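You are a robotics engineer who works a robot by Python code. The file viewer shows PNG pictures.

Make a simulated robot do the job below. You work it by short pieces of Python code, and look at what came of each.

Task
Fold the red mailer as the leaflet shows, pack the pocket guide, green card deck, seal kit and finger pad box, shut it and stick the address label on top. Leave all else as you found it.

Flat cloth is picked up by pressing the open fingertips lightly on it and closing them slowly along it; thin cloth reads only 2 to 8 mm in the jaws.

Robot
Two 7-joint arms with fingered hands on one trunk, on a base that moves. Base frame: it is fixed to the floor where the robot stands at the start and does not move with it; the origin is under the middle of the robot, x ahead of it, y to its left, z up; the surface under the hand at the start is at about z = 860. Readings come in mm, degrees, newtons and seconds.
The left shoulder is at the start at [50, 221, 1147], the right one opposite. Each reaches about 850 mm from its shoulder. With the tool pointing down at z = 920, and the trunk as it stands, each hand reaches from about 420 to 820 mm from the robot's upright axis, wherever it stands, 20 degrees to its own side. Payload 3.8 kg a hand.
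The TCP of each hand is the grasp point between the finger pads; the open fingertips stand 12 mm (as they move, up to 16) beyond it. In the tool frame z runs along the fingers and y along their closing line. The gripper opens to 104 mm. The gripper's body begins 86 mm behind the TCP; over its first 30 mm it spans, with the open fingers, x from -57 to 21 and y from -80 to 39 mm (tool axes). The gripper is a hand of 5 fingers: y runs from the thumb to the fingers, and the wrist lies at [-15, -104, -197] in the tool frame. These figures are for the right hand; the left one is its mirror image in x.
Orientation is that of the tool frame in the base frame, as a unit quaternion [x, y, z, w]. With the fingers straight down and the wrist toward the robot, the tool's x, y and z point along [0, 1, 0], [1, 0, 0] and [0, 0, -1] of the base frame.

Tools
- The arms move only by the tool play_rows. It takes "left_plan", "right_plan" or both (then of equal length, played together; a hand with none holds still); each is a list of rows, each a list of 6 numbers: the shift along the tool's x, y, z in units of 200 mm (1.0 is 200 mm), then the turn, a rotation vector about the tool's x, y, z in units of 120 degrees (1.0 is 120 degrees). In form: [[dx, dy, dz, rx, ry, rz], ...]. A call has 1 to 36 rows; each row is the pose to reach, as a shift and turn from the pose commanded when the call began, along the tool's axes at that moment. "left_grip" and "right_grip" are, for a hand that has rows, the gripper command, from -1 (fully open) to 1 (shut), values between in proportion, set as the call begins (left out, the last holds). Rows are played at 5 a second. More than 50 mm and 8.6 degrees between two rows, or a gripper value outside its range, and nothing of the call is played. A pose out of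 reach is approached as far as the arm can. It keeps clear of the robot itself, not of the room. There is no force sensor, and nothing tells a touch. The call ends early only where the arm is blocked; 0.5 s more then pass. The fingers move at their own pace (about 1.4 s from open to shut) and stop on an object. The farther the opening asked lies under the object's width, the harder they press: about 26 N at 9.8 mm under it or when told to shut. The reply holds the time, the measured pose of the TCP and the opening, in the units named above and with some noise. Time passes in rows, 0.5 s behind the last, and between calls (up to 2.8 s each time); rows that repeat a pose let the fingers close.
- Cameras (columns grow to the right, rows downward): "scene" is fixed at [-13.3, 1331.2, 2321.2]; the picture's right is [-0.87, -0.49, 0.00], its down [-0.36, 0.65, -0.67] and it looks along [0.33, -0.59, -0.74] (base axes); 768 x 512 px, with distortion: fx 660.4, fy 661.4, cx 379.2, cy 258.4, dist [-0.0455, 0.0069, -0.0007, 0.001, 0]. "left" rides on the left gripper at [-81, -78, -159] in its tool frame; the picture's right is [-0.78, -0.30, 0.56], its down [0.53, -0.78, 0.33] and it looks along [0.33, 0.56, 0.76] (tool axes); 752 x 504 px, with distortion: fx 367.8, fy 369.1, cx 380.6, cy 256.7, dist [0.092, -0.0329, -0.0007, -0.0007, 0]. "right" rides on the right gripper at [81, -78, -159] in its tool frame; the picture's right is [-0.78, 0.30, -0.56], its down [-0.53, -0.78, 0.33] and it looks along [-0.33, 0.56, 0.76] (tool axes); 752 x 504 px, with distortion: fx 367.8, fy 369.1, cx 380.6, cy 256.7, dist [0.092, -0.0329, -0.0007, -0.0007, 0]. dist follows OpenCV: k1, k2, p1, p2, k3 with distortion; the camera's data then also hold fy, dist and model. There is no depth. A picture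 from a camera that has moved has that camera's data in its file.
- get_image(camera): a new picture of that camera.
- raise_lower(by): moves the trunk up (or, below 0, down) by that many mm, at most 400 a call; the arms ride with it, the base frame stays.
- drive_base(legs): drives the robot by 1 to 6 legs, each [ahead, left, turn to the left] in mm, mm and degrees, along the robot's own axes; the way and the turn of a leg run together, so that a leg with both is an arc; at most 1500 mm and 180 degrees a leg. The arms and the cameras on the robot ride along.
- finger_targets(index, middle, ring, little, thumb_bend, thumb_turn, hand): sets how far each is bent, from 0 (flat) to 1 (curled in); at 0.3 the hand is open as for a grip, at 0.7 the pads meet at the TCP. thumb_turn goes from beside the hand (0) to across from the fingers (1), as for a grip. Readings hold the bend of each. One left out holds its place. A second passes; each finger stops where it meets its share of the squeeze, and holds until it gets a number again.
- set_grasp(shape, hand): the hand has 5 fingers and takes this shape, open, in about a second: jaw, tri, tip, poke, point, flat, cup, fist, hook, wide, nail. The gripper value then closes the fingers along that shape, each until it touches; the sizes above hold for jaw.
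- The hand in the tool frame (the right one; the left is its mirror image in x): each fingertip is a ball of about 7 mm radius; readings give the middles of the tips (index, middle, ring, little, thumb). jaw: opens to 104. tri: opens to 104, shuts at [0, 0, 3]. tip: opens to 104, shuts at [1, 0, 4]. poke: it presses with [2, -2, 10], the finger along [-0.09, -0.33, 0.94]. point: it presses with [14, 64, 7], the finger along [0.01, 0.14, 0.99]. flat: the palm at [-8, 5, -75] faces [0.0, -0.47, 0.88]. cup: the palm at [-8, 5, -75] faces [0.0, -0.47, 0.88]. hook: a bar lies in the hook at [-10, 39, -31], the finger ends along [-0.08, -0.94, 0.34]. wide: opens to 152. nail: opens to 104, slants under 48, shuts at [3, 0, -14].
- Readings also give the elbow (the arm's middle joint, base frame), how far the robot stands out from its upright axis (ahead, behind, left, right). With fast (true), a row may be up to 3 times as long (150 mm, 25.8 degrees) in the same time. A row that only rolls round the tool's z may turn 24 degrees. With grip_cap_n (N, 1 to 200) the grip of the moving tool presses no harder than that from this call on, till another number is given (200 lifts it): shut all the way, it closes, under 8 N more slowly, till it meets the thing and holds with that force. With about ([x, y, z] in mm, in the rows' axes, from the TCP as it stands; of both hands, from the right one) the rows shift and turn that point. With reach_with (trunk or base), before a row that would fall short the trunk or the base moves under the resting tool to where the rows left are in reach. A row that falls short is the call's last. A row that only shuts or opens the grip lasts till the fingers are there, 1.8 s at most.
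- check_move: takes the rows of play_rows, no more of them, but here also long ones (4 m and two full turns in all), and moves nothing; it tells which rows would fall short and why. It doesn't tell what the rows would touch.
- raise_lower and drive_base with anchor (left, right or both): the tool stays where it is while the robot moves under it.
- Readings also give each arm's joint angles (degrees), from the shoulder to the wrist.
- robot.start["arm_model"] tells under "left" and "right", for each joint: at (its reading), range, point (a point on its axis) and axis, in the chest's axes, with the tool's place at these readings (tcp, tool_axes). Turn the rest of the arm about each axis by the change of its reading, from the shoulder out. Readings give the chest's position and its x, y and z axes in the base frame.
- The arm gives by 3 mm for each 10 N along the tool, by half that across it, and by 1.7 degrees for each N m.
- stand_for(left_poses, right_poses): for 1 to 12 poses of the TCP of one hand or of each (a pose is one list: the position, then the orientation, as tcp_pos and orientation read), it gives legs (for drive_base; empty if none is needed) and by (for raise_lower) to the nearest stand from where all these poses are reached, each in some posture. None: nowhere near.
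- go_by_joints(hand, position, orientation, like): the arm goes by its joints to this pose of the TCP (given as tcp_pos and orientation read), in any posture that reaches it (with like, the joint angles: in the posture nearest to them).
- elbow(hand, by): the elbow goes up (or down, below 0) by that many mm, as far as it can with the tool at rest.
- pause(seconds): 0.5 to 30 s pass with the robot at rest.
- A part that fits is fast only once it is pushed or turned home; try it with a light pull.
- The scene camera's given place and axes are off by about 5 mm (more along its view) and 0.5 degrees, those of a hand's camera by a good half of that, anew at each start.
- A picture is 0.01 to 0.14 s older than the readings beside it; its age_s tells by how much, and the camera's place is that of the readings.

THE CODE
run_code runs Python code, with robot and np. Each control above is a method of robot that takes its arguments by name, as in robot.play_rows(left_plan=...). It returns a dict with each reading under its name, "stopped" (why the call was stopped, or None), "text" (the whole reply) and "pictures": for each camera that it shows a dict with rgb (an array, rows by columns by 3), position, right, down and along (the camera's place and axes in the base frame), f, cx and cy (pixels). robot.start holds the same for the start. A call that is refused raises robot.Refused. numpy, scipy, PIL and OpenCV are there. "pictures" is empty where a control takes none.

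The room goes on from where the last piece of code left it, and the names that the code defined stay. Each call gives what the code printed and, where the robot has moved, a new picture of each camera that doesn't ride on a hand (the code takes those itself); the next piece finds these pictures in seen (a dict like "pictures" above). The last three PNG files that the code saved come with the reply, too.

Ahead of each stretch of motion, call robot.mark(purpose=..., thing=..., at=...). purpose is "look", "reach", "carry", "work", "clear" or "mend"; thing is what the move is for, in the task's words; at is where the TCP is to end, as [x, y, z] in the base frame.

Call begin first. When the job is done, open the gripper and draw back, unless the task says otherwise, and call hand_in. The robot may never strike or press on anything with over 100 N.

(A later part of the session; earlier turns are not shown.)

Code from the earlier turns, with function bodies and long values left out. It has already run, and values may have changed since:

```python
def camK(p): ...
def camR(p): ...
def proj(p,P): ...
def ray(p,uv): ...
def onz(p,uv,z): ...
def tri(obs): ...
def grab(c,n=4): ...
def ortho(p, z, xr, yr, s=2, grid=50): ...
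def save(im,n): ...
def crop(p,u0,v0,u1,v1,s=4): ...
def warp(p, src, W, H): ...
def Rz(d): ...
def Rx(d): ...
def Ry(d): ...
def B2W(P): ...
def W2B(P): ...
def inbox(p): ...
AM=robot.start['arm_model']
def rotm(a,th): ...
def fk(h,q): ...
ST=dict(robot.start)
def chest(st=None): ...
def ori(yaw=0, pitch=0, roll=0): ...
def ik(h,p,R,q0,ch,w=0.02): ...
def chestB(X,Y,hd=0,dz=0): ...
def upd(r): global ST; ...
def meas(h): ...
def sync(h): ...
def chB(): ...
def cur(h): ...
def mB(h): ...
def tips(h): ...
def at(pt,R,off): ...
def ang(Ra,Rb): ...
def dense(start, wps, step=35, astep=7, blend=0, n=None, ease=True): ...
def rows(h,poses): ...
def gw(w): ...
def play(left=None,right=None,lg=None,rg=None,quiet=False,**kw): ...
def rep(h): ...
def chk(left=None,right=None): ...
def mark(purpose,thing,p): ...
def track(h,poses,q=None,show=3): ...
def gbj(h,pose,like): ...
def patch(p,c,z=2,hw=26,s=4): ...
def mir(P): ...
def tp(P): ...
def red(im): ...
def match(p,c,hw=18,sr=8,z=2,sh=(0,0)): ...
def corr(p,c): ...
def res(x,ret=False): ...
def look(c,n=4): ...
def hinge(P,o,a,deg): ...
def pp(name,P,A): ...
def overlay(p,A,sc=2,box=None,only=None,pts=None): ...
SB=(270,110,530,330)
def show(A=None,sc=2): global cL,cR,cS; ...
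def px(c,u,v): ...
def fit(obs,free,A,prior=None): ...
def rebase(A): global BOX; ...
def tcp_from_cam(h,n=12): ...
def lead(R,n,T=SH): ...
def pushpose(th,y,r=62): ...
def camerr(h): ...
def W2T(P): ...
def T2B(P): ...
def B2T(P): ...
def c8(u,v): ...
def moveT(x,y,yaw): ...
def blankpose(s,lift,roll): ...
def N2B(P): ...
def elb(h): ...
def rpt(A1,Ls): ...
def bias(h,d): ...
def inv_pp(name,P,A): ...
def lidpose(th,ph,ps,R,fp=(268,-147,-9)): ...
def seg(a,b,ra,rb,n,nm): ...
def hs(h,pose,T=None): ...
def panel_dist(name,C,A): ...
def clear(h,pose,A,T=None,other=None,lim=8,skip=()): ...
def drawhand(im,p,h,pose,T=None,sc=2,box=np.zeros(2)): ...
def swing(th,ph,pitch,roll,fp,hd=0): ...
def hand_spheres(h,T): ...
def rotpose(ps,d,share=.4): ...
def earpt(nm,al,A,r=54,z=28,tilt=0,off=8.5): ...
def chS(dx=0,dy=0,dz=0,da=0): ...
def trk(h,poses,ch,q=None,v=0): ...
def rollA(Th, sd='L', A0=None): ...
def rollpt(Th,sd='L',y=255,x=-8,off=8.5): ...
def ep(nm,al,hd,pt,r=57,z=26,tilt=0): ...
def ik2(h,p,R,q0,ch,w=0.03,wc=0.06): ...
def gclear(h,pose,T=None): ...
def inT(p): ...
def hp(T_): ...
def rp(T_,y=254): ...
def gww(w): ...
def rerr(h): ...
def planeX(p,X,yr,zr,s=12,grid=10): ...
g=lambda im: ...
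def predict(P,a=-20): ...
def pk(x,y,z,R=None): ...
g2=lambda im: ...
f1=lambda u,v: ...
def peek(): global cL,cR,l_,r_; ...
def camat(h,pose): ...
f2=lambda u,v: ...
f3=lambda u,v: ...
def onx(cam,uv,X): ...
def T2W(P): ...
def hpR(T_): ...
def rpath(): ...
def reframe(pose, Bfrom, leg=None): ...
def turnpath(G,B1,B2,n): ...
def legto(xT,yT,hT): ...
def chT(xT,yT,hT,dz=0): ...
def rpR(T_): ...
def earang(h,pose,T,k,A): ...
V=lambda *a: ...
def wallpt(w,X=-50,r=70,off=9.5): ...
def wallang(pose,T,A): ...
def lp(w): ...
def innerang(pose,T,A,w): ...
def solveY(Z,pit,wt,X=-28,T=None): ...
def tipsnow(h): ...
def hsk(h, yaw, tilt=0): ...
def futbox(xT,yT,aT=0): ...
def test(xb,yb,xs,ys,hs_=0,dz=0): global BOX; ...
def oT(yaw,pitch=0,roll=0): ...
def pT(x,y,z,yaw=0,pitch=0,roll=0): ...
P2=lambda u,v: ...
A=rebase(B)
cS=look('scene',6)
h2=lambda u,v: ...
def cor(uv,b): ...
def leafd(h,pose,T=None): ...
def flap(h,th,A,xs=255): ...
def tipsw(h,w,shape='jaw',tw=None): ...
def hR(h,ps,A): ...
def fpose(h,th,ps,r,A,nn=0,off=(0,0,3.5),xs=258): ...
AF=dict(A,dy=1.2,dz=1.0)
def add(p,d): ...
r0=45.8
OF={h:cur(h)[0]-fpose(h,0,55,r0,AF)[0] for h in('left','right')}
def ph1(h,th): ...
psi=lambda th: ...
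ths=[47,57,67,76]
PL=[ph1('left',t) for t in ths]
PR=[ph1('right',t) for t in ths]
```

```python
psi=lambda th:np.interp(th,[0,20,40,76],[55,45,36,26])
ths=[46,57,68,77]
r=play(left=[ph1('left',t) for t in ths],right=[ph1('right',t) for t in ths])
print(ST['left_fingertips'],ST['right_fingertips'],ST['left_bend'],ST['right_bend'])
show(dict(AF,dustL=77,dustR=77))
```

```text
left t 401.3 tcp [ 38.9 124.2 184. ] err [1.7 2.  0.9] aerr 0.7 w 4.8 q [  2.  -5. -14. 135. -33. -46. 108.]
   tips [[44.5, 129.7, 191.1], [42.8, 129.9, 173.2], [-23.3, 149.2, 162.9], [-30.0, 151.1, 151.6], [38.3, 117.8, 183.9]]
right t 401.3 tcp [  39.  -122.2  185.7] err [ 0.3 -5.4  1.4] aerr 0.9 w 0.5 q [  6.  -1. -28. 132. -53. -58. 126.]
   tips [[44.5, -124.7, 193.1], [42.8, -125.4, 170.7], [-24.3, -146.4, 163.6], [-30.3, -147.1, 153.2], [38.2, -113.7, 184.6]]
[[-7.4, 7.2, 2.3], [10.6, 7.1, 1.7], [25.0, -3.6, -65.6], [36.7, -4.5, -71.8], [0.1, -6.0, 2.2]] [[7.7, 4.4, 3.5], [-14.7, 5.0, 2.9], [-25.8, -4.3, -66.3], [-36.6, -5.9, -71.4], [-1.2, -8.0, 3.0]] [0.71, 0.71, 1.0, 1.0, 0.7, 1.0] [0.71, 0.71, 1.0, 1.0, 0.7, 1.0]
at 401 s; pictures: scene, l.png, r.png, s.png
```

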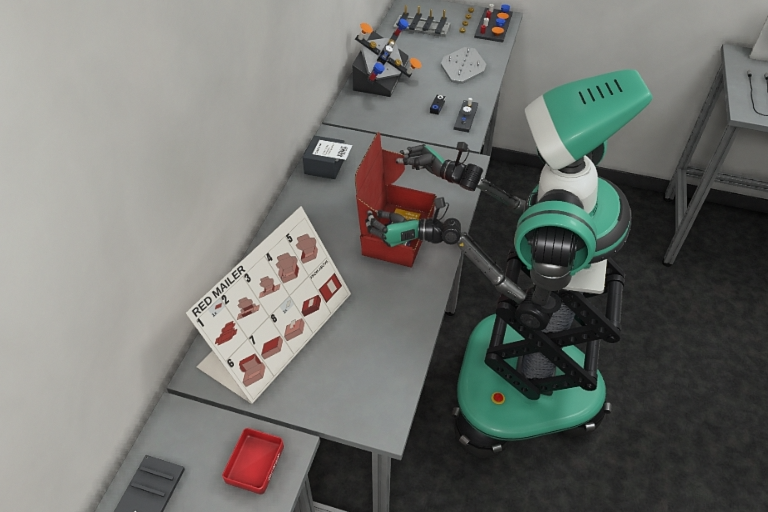

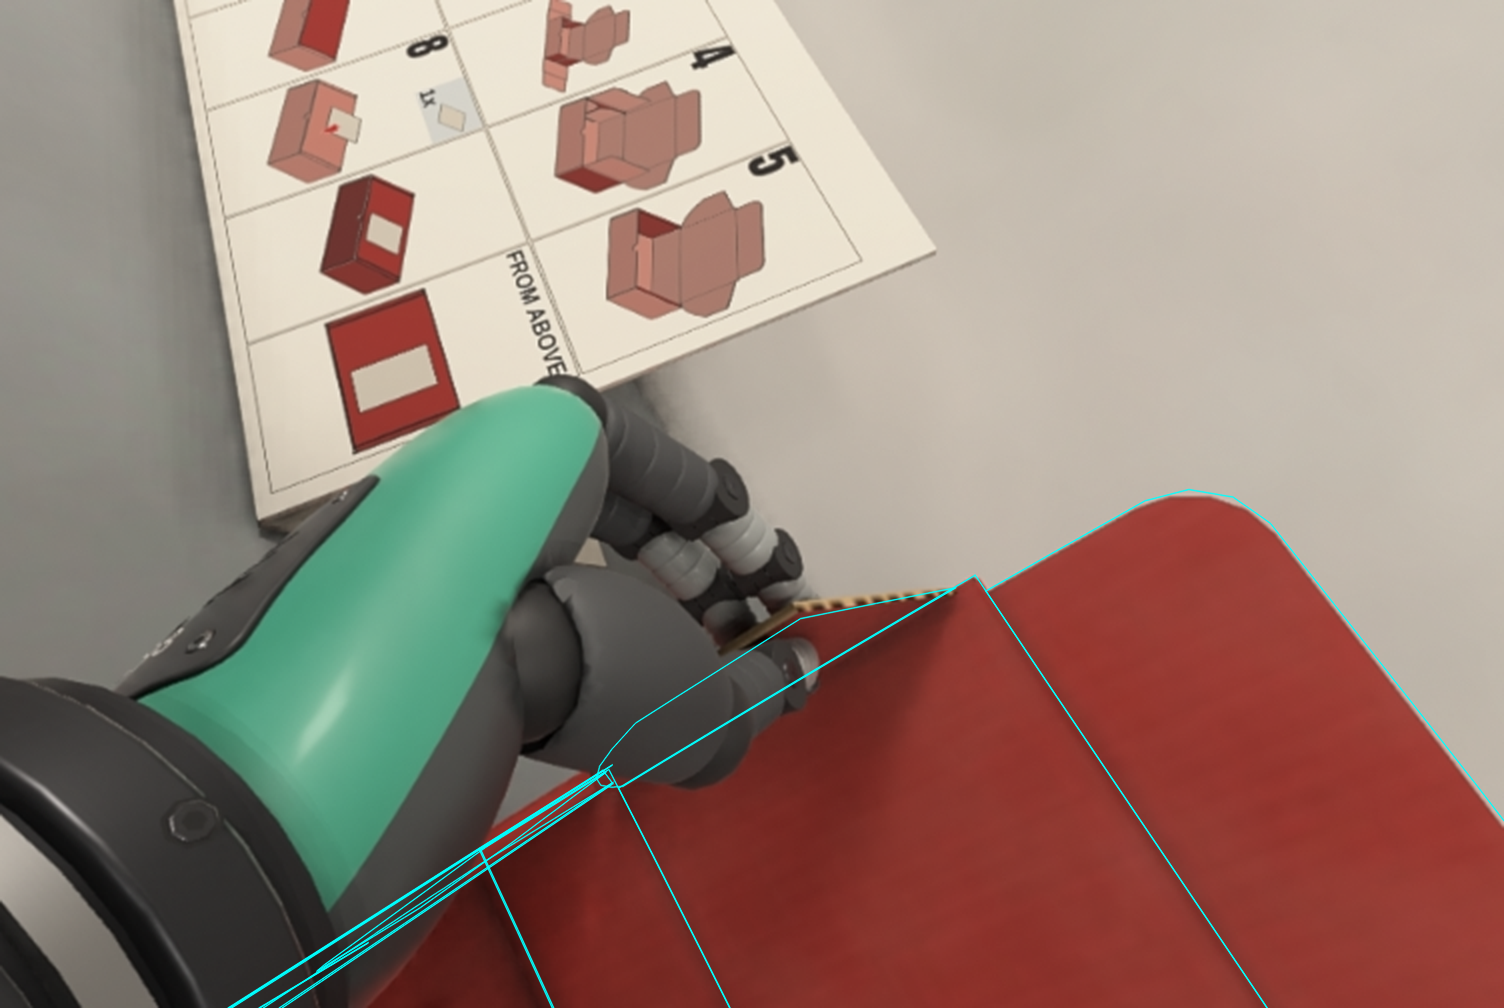

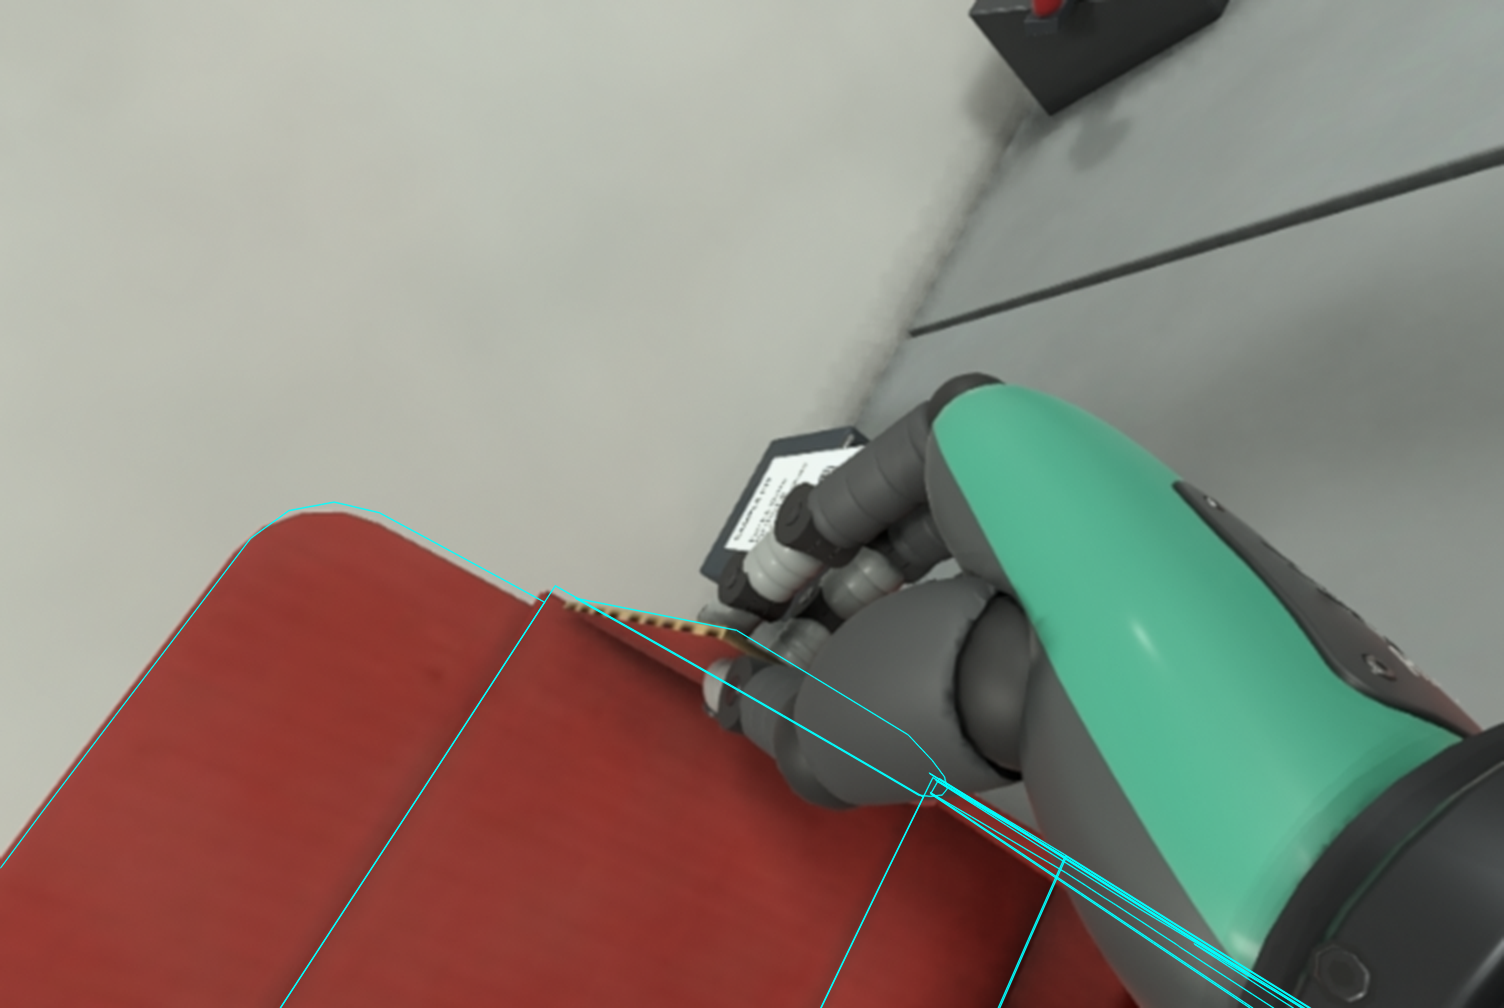

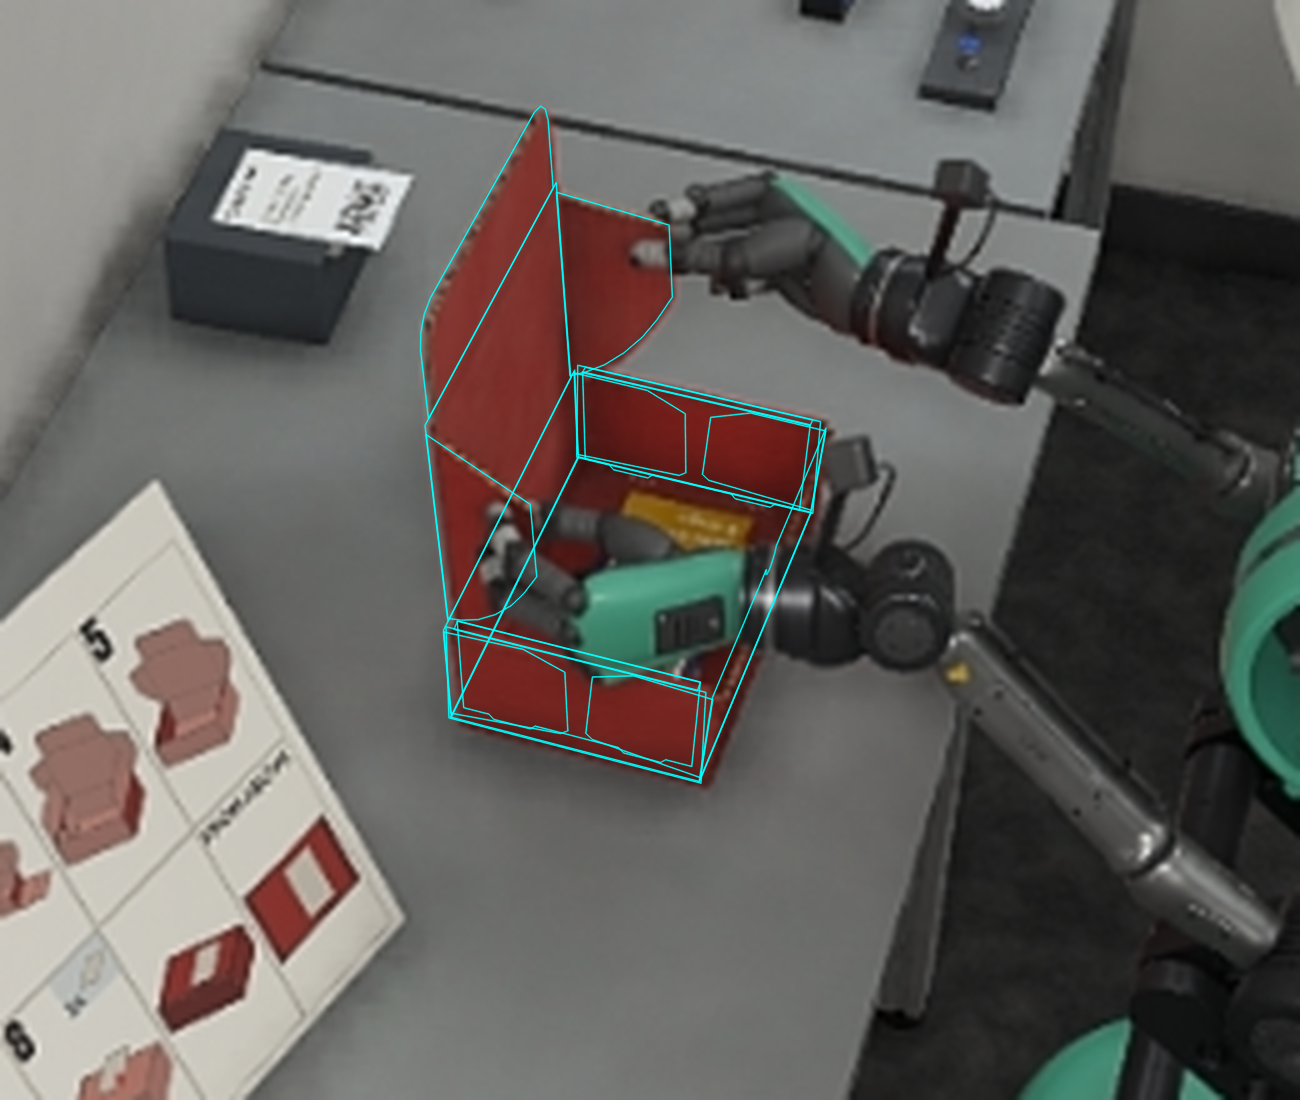

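```python
r=upd(robot.finger_targets(thumb_bend=0.42,hand='left'))
r=upd(robot.finger_targets(thumb_bend=0.42,hand='right'))
rep('left');rep('right')
print(ST['left_fingertips'],ST['right_fingertips'])
show(dict(AF,dustL=75,dustR=75))
```

```text
left t 403.8 tcp [ 37.8 121.8 183.6] err [ 0.6 -0.5  0.5] aerr 0.3 w 34.9 q [  2.  -5. -14. 135. -33. -46. 108.]
   tips [[42.8, 126.8, 190.8], [41.8, 127.5, 172.8], [-24.2, 147.3, 162.6], [-30.9, 149.3, 151.3], [22.1, 84.5, 179.2]]
right t 403.8 tcp [  39.8 -118.9  184.5] err [ 1.1 -2.1  0.2] aerr 0.5 w 35.7 q [  6.  -1. -28. 132. -52. -58. 126.]
   tips [[44.7, -120.7, 193.2], [43.2, -122.8, 171.4], [-23.1, -144.0, 162.4], [-29.1, -144.5, 153.4], [22.5, -77.8, 181.0]]
[[-7.5, 6.5, 1.8], [10.6, 7.1, 1.7], [25.0, -3.6, -65.6], [36.7, -4.5, -71.8], [5.2, -40.3, 2.4]] [[9.0, 3.4, 3.1], [-12.8, 5.4, 2.0], [-25.8, -4.3, -66.3], [-35.1, -6.1, -71.4], [-4.9, -44.4, 2.7]]
at 404 s; pictures: scene, l.png, r.png, s.png
```

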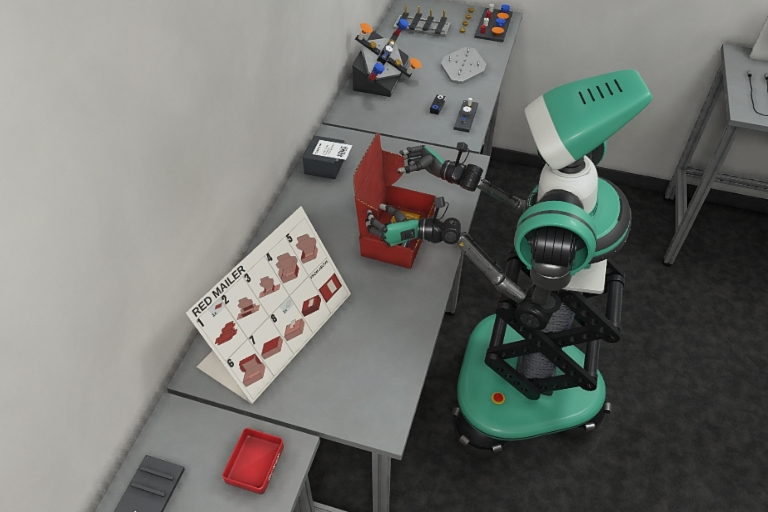

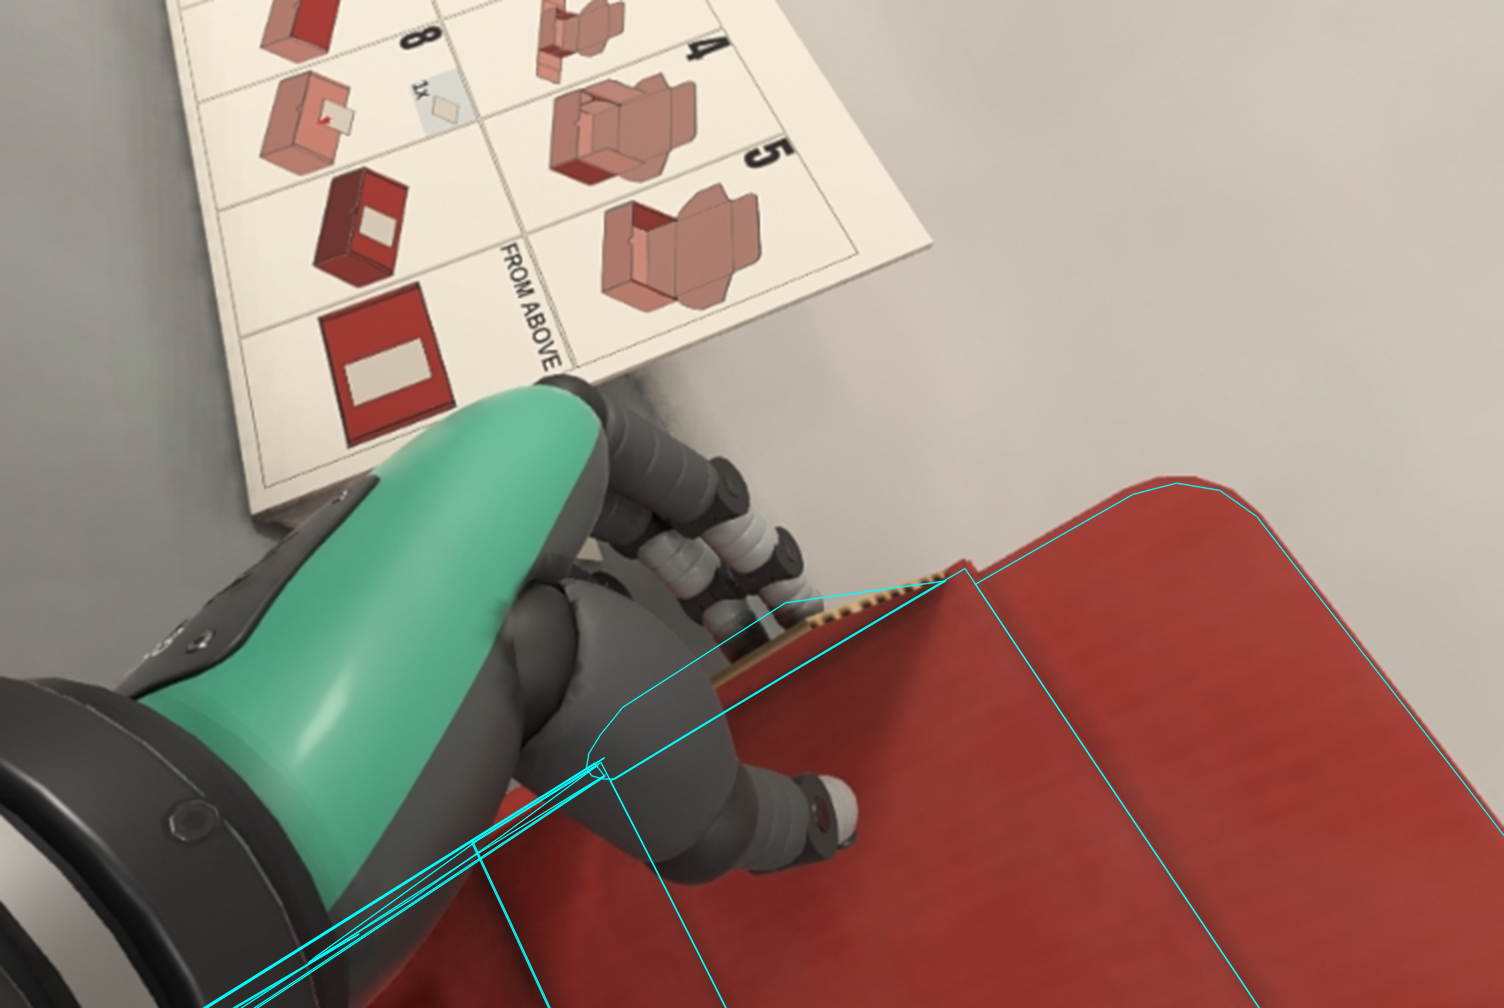

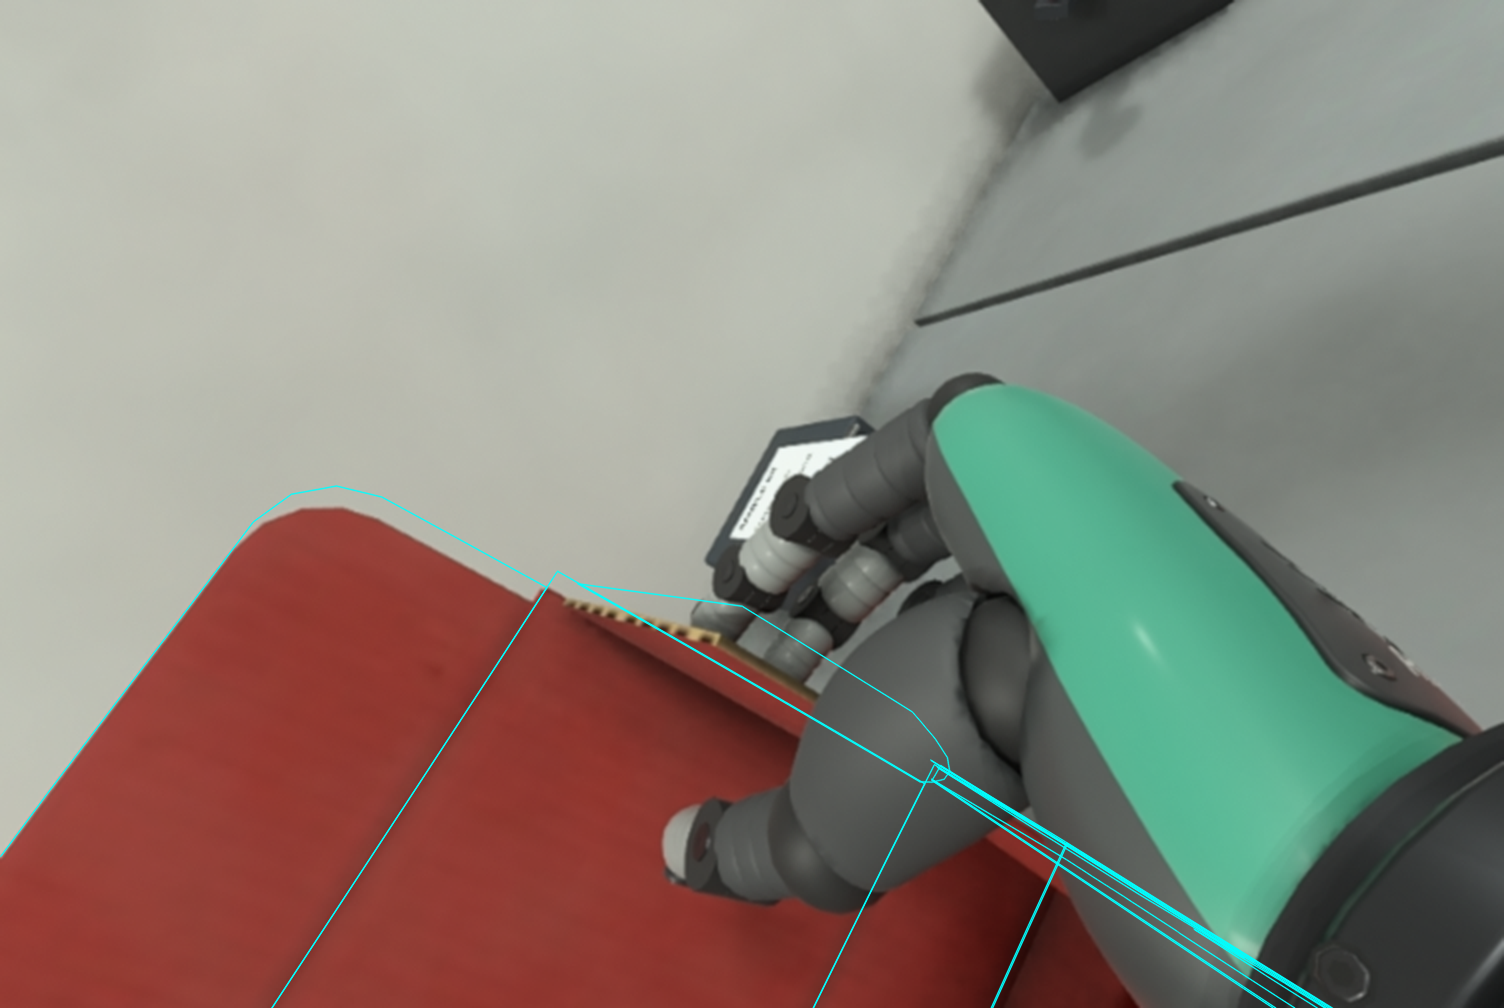

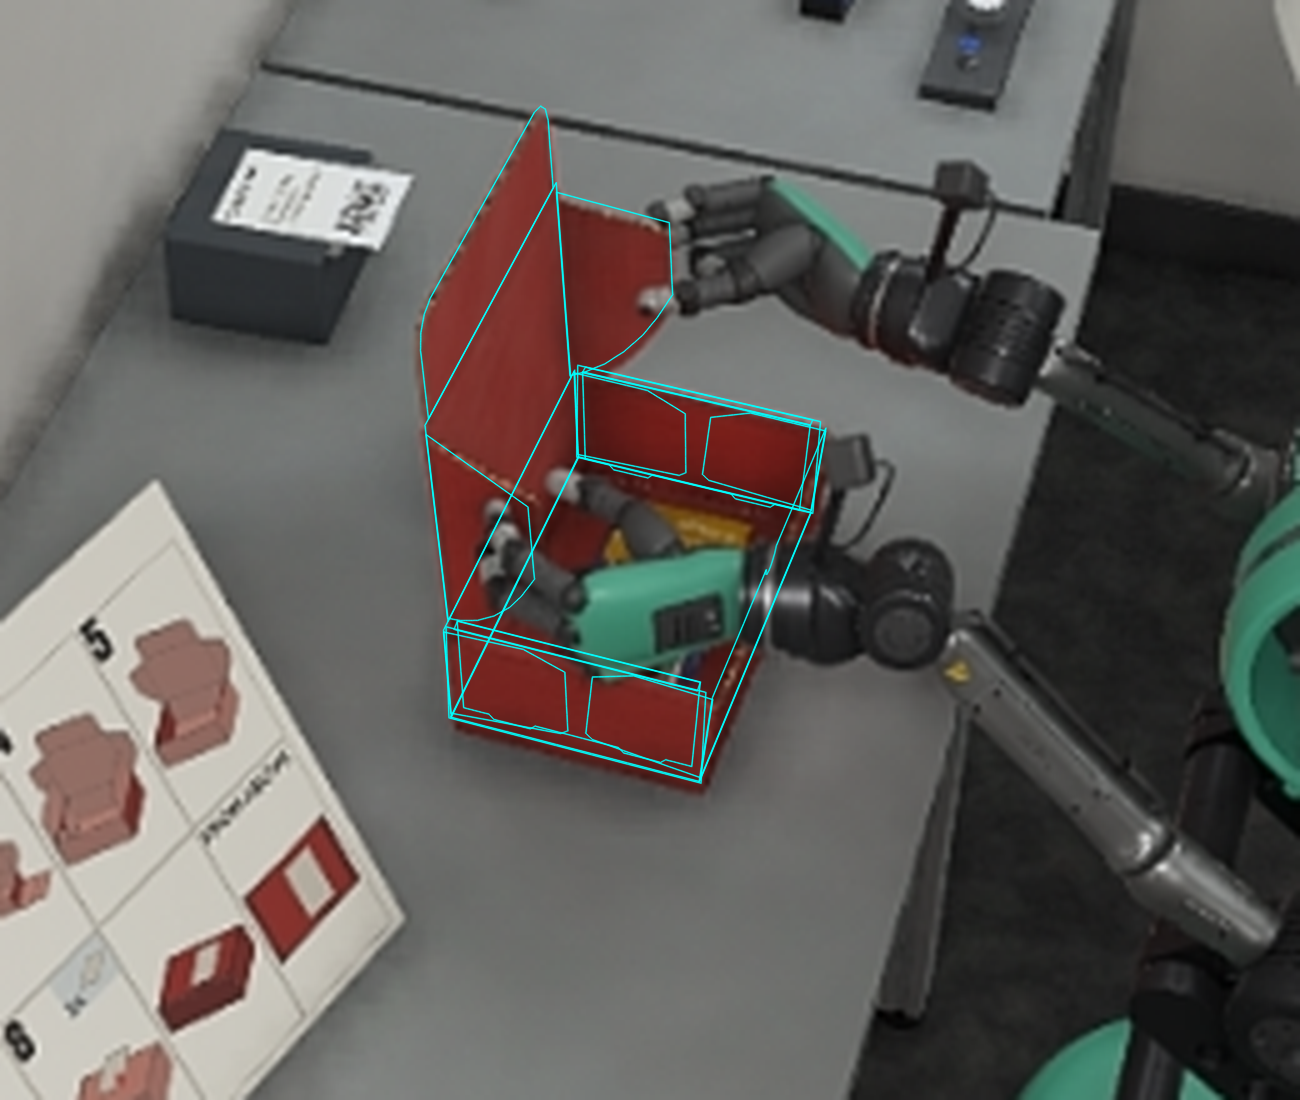

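```python
obs=[('l','dustL',(273,176.5),(809,622)),('l','dustL',(296,110.5),(944,575)),('l','lid',(303,110.5),(966,560)),
('r','dustR',(273,-176.5),(720,639)),('r','dustR',(296,-110.5),(565,603)),('r','lid',(303,-110.5),(542,590)),
('l','tuck',[(372,-80),(372,80)],(1400,697)),('r','tuck',[(372,-80),(372,80)],(120,698)),
('s','base',(-77.5,123),(705,794)),('s','base',(77.5,123),(451,729))]
B=fit(obs[:8],['dx','dy','yaw','dz','dustL','dustR'],dict(AF,dustL=80,dustR=80))
for h in('left','right'):
    k='dustL' if h=='left' else 'dustR';o,u,n,v=flap(h,B[k],B,258);t=tips(h)[:2]-o
    print(h,o.round(1),(t@u).round(1),(t@n).round(1),(t@v).round(1))
```

```text
{'dx': 3.1, 'dy': 8.5, 'yaw': -1.6, 'dz': 1.7, 'dustL': 86.9, 'dustR': 77.1} res [ 0.1 -0.1 -0.7 -5.8 -2.3 -4.5  0.5  0.3  0.7 -3.4  1.9 -3.1  0.2 -1.1]
left [ 93.8 116.4 182.6] [52.2 52. ] [-6.1 -6.7] [  4.9 -13.2]
right [  87.5 -104.5  182.6] [45.8 46.3] [-7.4 -9.4] [  7.8 -14. ]
at 404 s; pictures: none, as the robot has not moved
```

```python
AF2=dict(A,dx=2,dy=4,yaw=-0.8,dz=1.5)
FO={'left':V(0,6.8,1.8),'right':V(0,4.4,2.5)}
def ph2(h,th):
    ps=np.interp(th,[81,125],[26,34]);r_=np.interp(th,[81,125],[48.5,43])
    return fpose(h,th,ps,r_,AF2,-7,FO[h])
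D={h:cur(h)[0]-ph2(h,81)[0] for h in('left','right')};print(D)
E_={'left':V(-0.8,0,-0.5),'right':V(-1,3,-0.5)}
ths=[87,97,107,116,122]
P={h:[add(ph2(h,t),D[h]+(E_[h]-D[h])*(i+1)/len(ths)) for i,t in enumerate(ths)] for h in D}
for a,b,t in zip(P['left'],P['right'],ths): print(t,a[0].round(),b[0].round(),clear('left',a,dict(AF2,dustL=t,dustR=t),other=hs('right',b),lim=4))
r=play(left=P['left'],right=P['right'])
print(ST['left_fingertips'],ST['right_fingertips'])
show(dict(AF2,dustL=122,dustR=122))
```

```text
{'left': array([-2.81, -0.86, -2.74]), 'right': array([ 1.75,  1.86, -1.51])}
87 [ 37. 117. 184.] [  38. -112.  184.] {'indexT>dustL-': -3, 'middleT>dustL-': -3}
97 [ 37. 110. 184.] [  37. -103.  185.] {'indexT>dustL-': -3, 'middleT>dustL-': -2}
107 [ 39. 102. 184.] [ 39. -95. 185.] {'indexT>dustL-': -2, 'middleT>dustL-': -2}
116 [ 42.  96. 185.] [ 41. -89. 185.] {'indexT>dustL-': -2, 'middleT>dustL-': -2}
122 [ 44.  92. 185.] [ 42. -85. 185.] {'indexT>dustL-': -2, 'middleT>dustL-': -2}
left t 405.3 tcp [ 45.5  92.6 186.2] err [1.1 0.5 1.3] aerr 0.3 w 33.9 q [  7.   7. -18. 134. -25. -50. 115.]
   tips [[51.9, 97.4, 193.8], [51.6, 98.4, 175.5], [-12.9, 125.6, 165.2], [-19.3, 128.3, 153.9], [25.2, 57.6, 182.3]]
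right t 405.3 tcp [ 43.8 -89.  184.7] err [ 1.4 -4.2 -0.2] aerr 0.4 w 35.0 q [ 13.  10. -33. 131. -43. -61. 131.]
   tips [[48.8, -90.2, 193.4], [48.4, -92.8, 169.7], [-15.7, -121.6, 162.6], [-21.5, -122.8, 153.7], [21.5, -50.3, 181.4]]
[[-8.0, 7.2, 2.3], [10.3, 8.5, 2.5], [25.0, -3.6, -65.6], [36.7, -4.5, -71.8], [5.2, -40.3, 2.4]] [[9.0, 3.4, 3.1], [-14.6, 6.3, 2.6], [-25.8, -4.3, -66.3], [-35.1, -6.1, -71.4], [-4.9, -44.4, 2.7]]
at 405 s; pictures: scene, l.png, r.png, s.png
```

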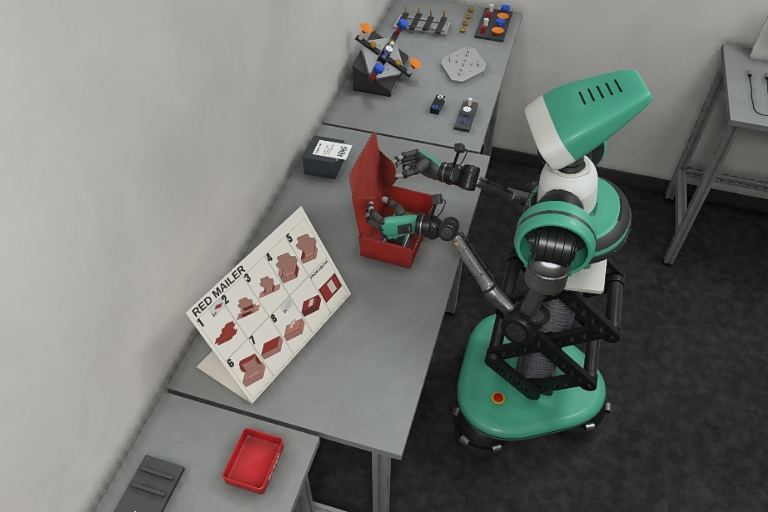

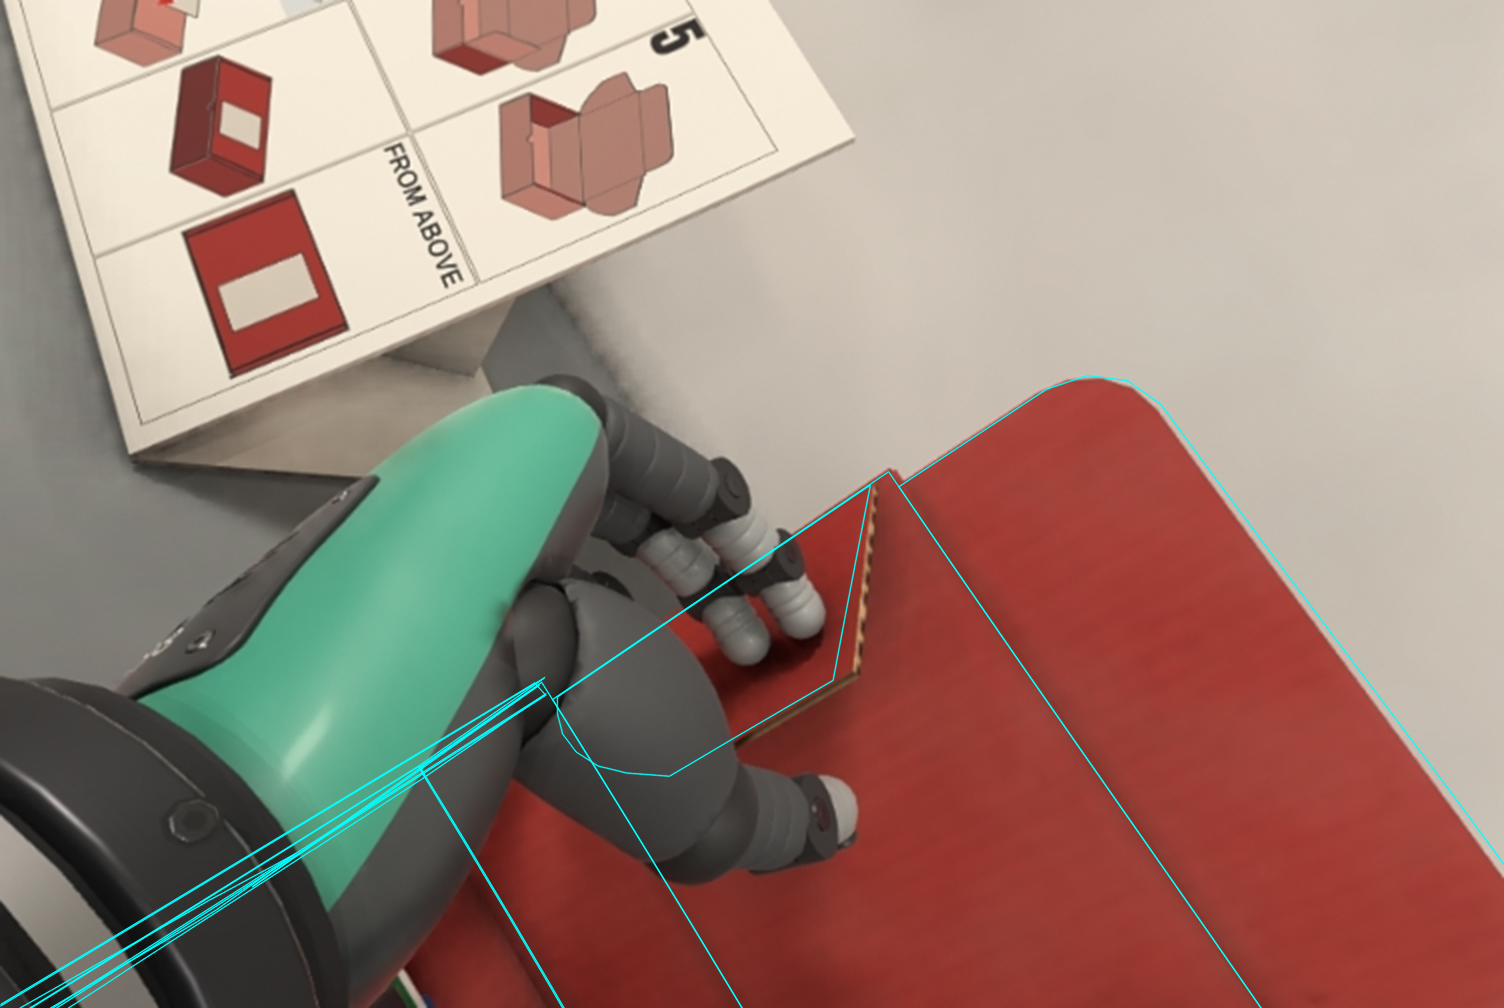

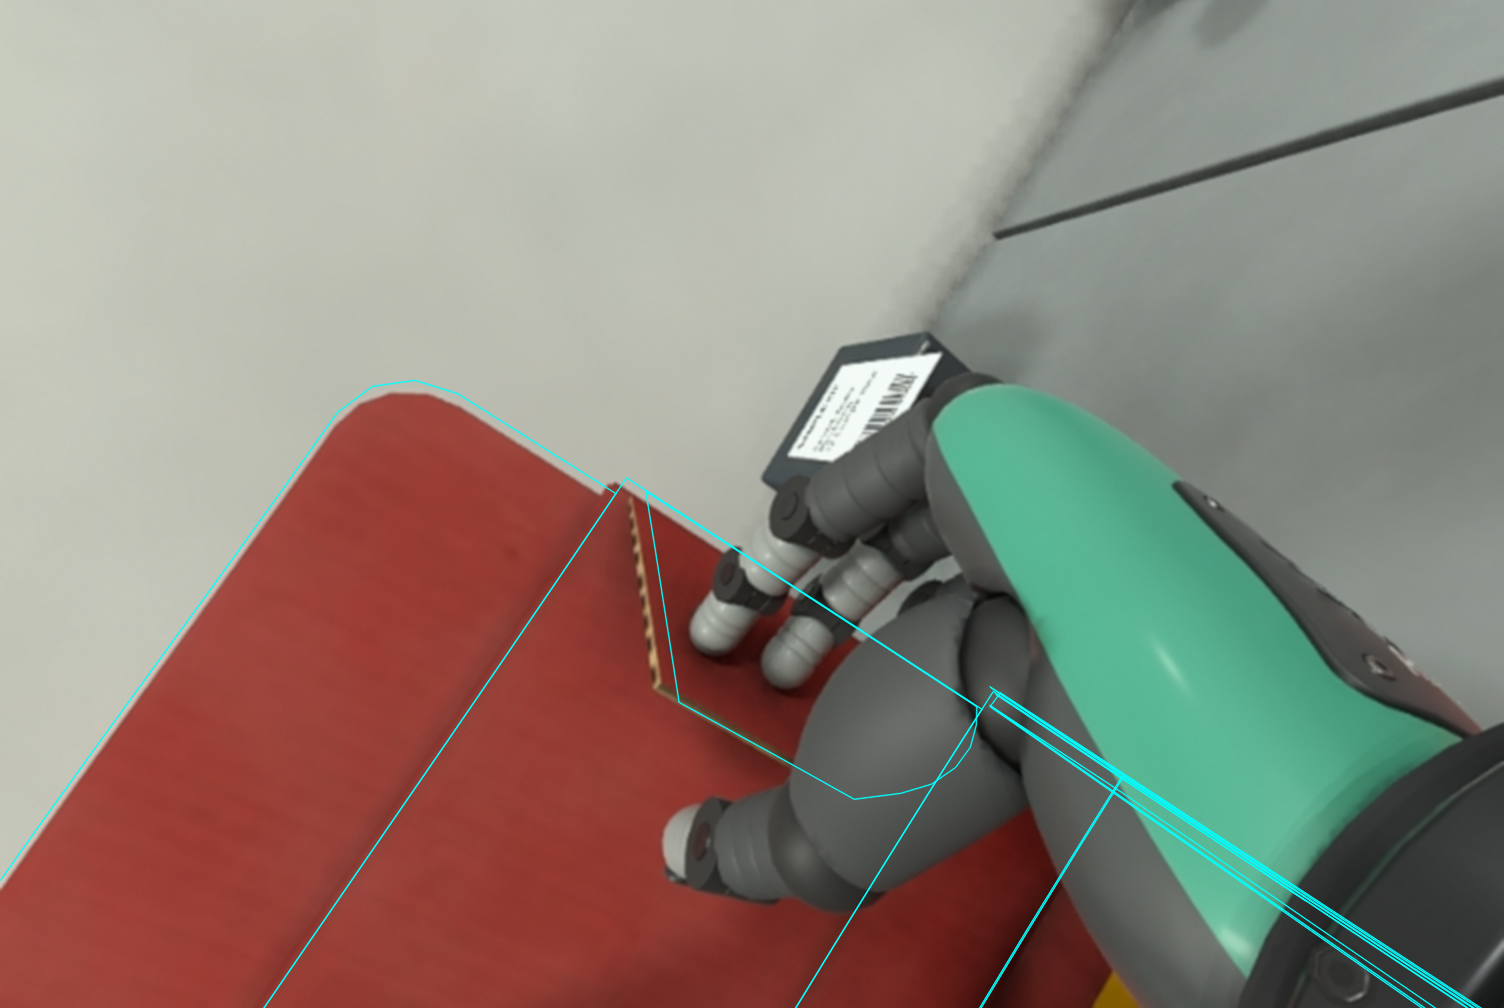

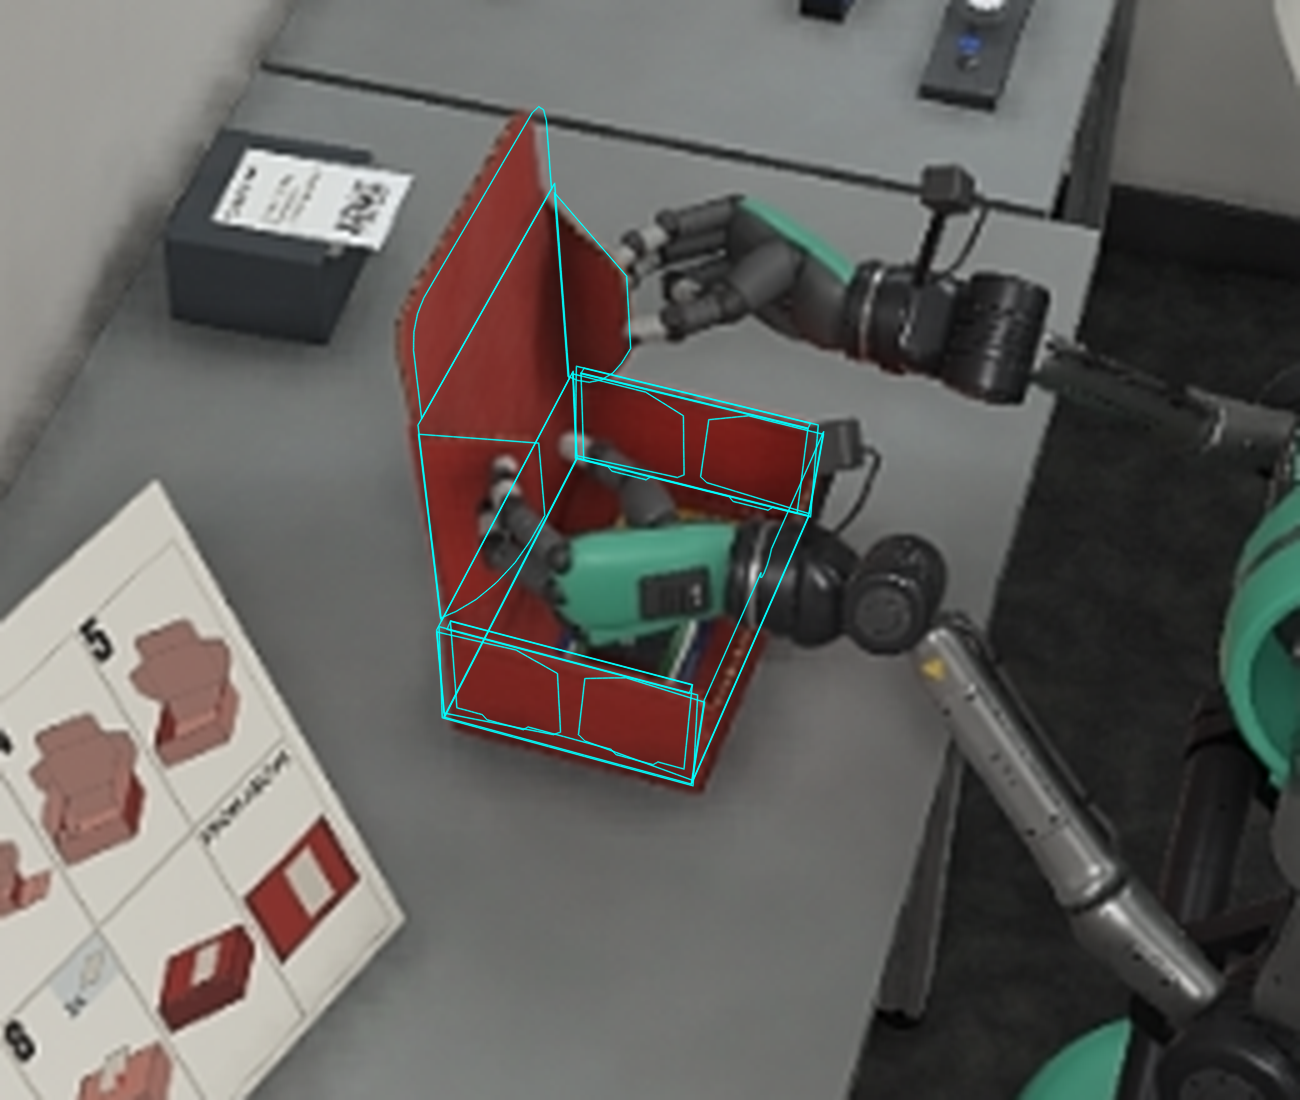

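```python
obs=[('l','dustL',(273,176.5),(855,675)),('l','dustL',(296,110.5),(875,487)),('l','lid',(303,110.5),(892,469)),
('r','dustR',(273,-176.5),(657,687)),('r','dustR',(296,-110.5),(631,499)),('r','lid',(303,-110.5),(613,484)),
('l','tuck',[(372,-80),(372,80)],(1400,738)),('r','tuck',[(372,-80),(372,80)],(120,724)),
('s','tuck',[(372,-80),(372,80)],(455,215)),('s','base',[(-77.5,123),(77.5,123)],(580,761)),('s','base',(-77.5,123),(702,794))]
B=fit(obs,['dx','dy','yaw','dz','lid','dustL','dustR'],dict(AF2,dustL=120,dustR=120))
save(overlay(cS,B,5,SB),'s')
for h in('left','right'):
    k='dustL' if h=='left' else 'dustR';o,u,n,v=flap(h,B[k],B,258);t=tips(h)[:2]-o
    print(h,o.round(1),(t@u).round(1),(t@n).round(1),(t@v).round(1))
```

```text
{'dx': -2.5, 'dy': 4.0, 'yaw': 0.4, 'dz': 2.6, 'lid': -5.3, 'dustL': 125.5, 'dustR': 122.0} res [ 0.3 -0.3 -3.1 -4.7 -2.5 -2.3  0.1  0.1  2.6 -3.5  2.1 -2.6 -1.1 -0.2 -0.5 -0.5 -0.2 -1. ]
left [ 91.6 115.2 182.8] [43.4 41.1] [-9.5 -9.1] [  5.6 -12.6]
right [  93.2 -105.8  182.8] [46.9 43.2] [-10.5 -11.2] [  4.6 -18.9]
at 405 s; pictures: s.png
```

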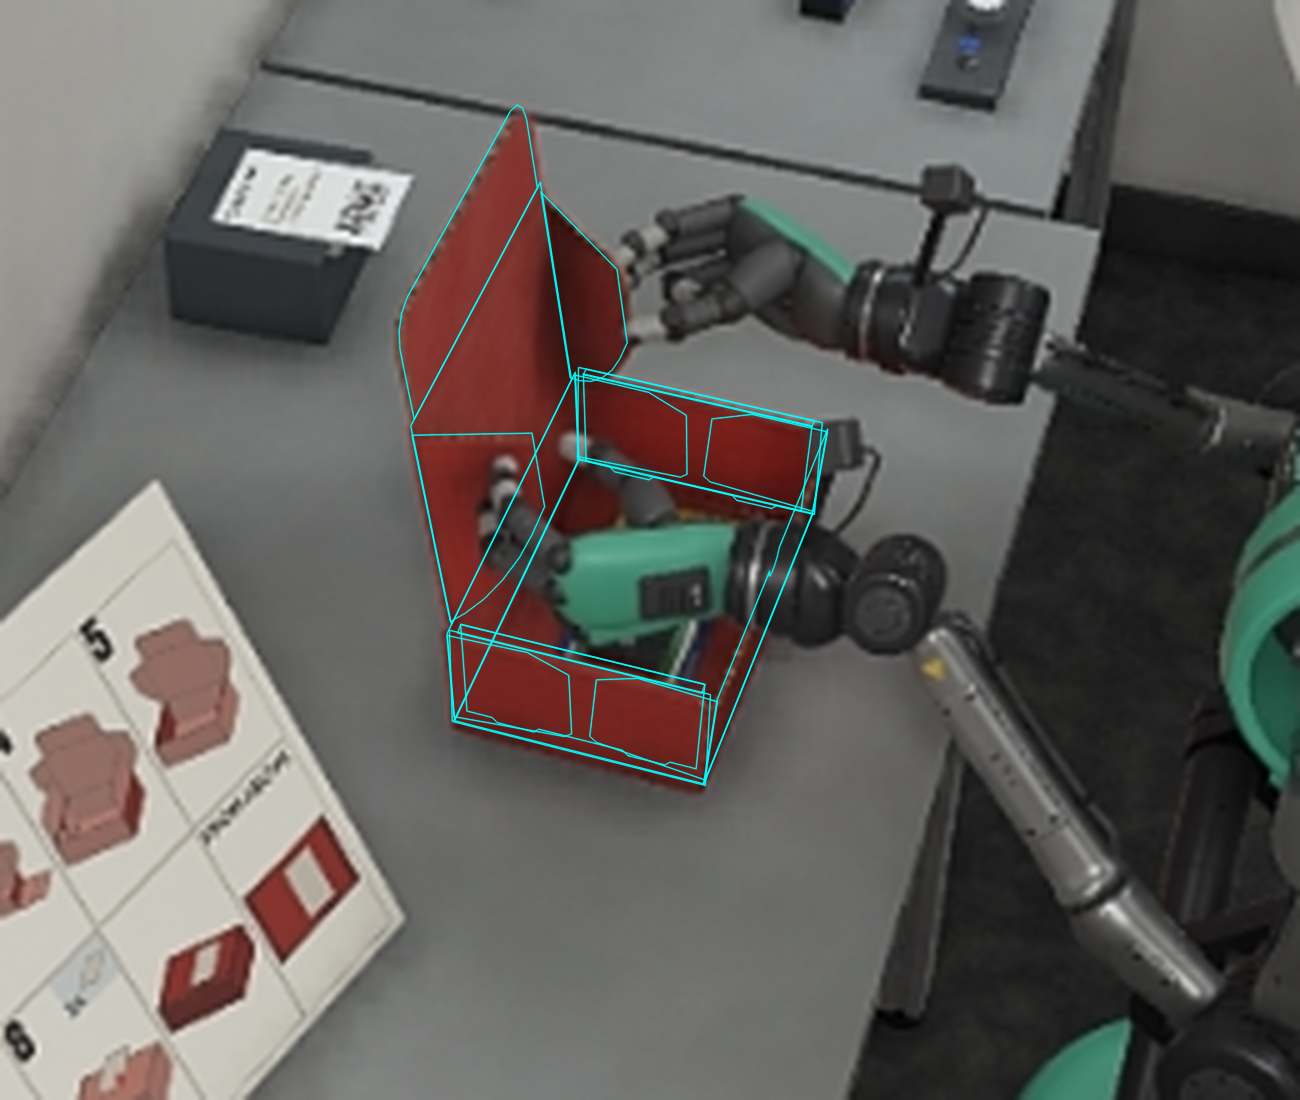

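```python
mark('clear','dust flaps',ph2('left',66)[0])
ths=[113,98,82,68]
def ph2(h,th):
    ps=np.interp(th,[81,125],[34,34]);r_=np.interp(th,[81,125],[48.5,43])
    return fpose(h,th,ps,r_,AF2,-7,FO[h])
P={h:[add(ph2(h,t),E_[h]*(1-i/3)) for i,t in enumerate(ths)] for h in D}
r=play(left=P['left'],right=P['right'])
show(dict(AF2,dustL=80,dustR=80))
```

```text
left t 406.6 tcp [ 42.7 131.  184.8] err [-1.2 -2.9 -0.7] aerr 0.4 w 34.7 q [  6.  15. -12. 136. -17. -49. 116.]
   tips [[49.2, 135.7, 192.4], [47.9, 135.6, 173.3], [-15.3, 164.7, 163.9], [-21.8, 167.4, 152.6], [21.0, 94.0, 180.8]]
right t 406.6 tcp [  42.7 -132.   183.5] err [ 1.8 -2.4 -2. ] aerr 0.5 w 35.0 q [ 10.  17. -27. 135. -36. -59. 131.]
   tips [[47.8, -133.1, 192.2], [46.7, -133.4, 169.7], [-16.4, -165.0, 161.3], [-22.3, -166.3, 152.4], [20.1, -93.5, 180.4]]
at 407 s; pictures: scene, l.png, r.png, s.png
```

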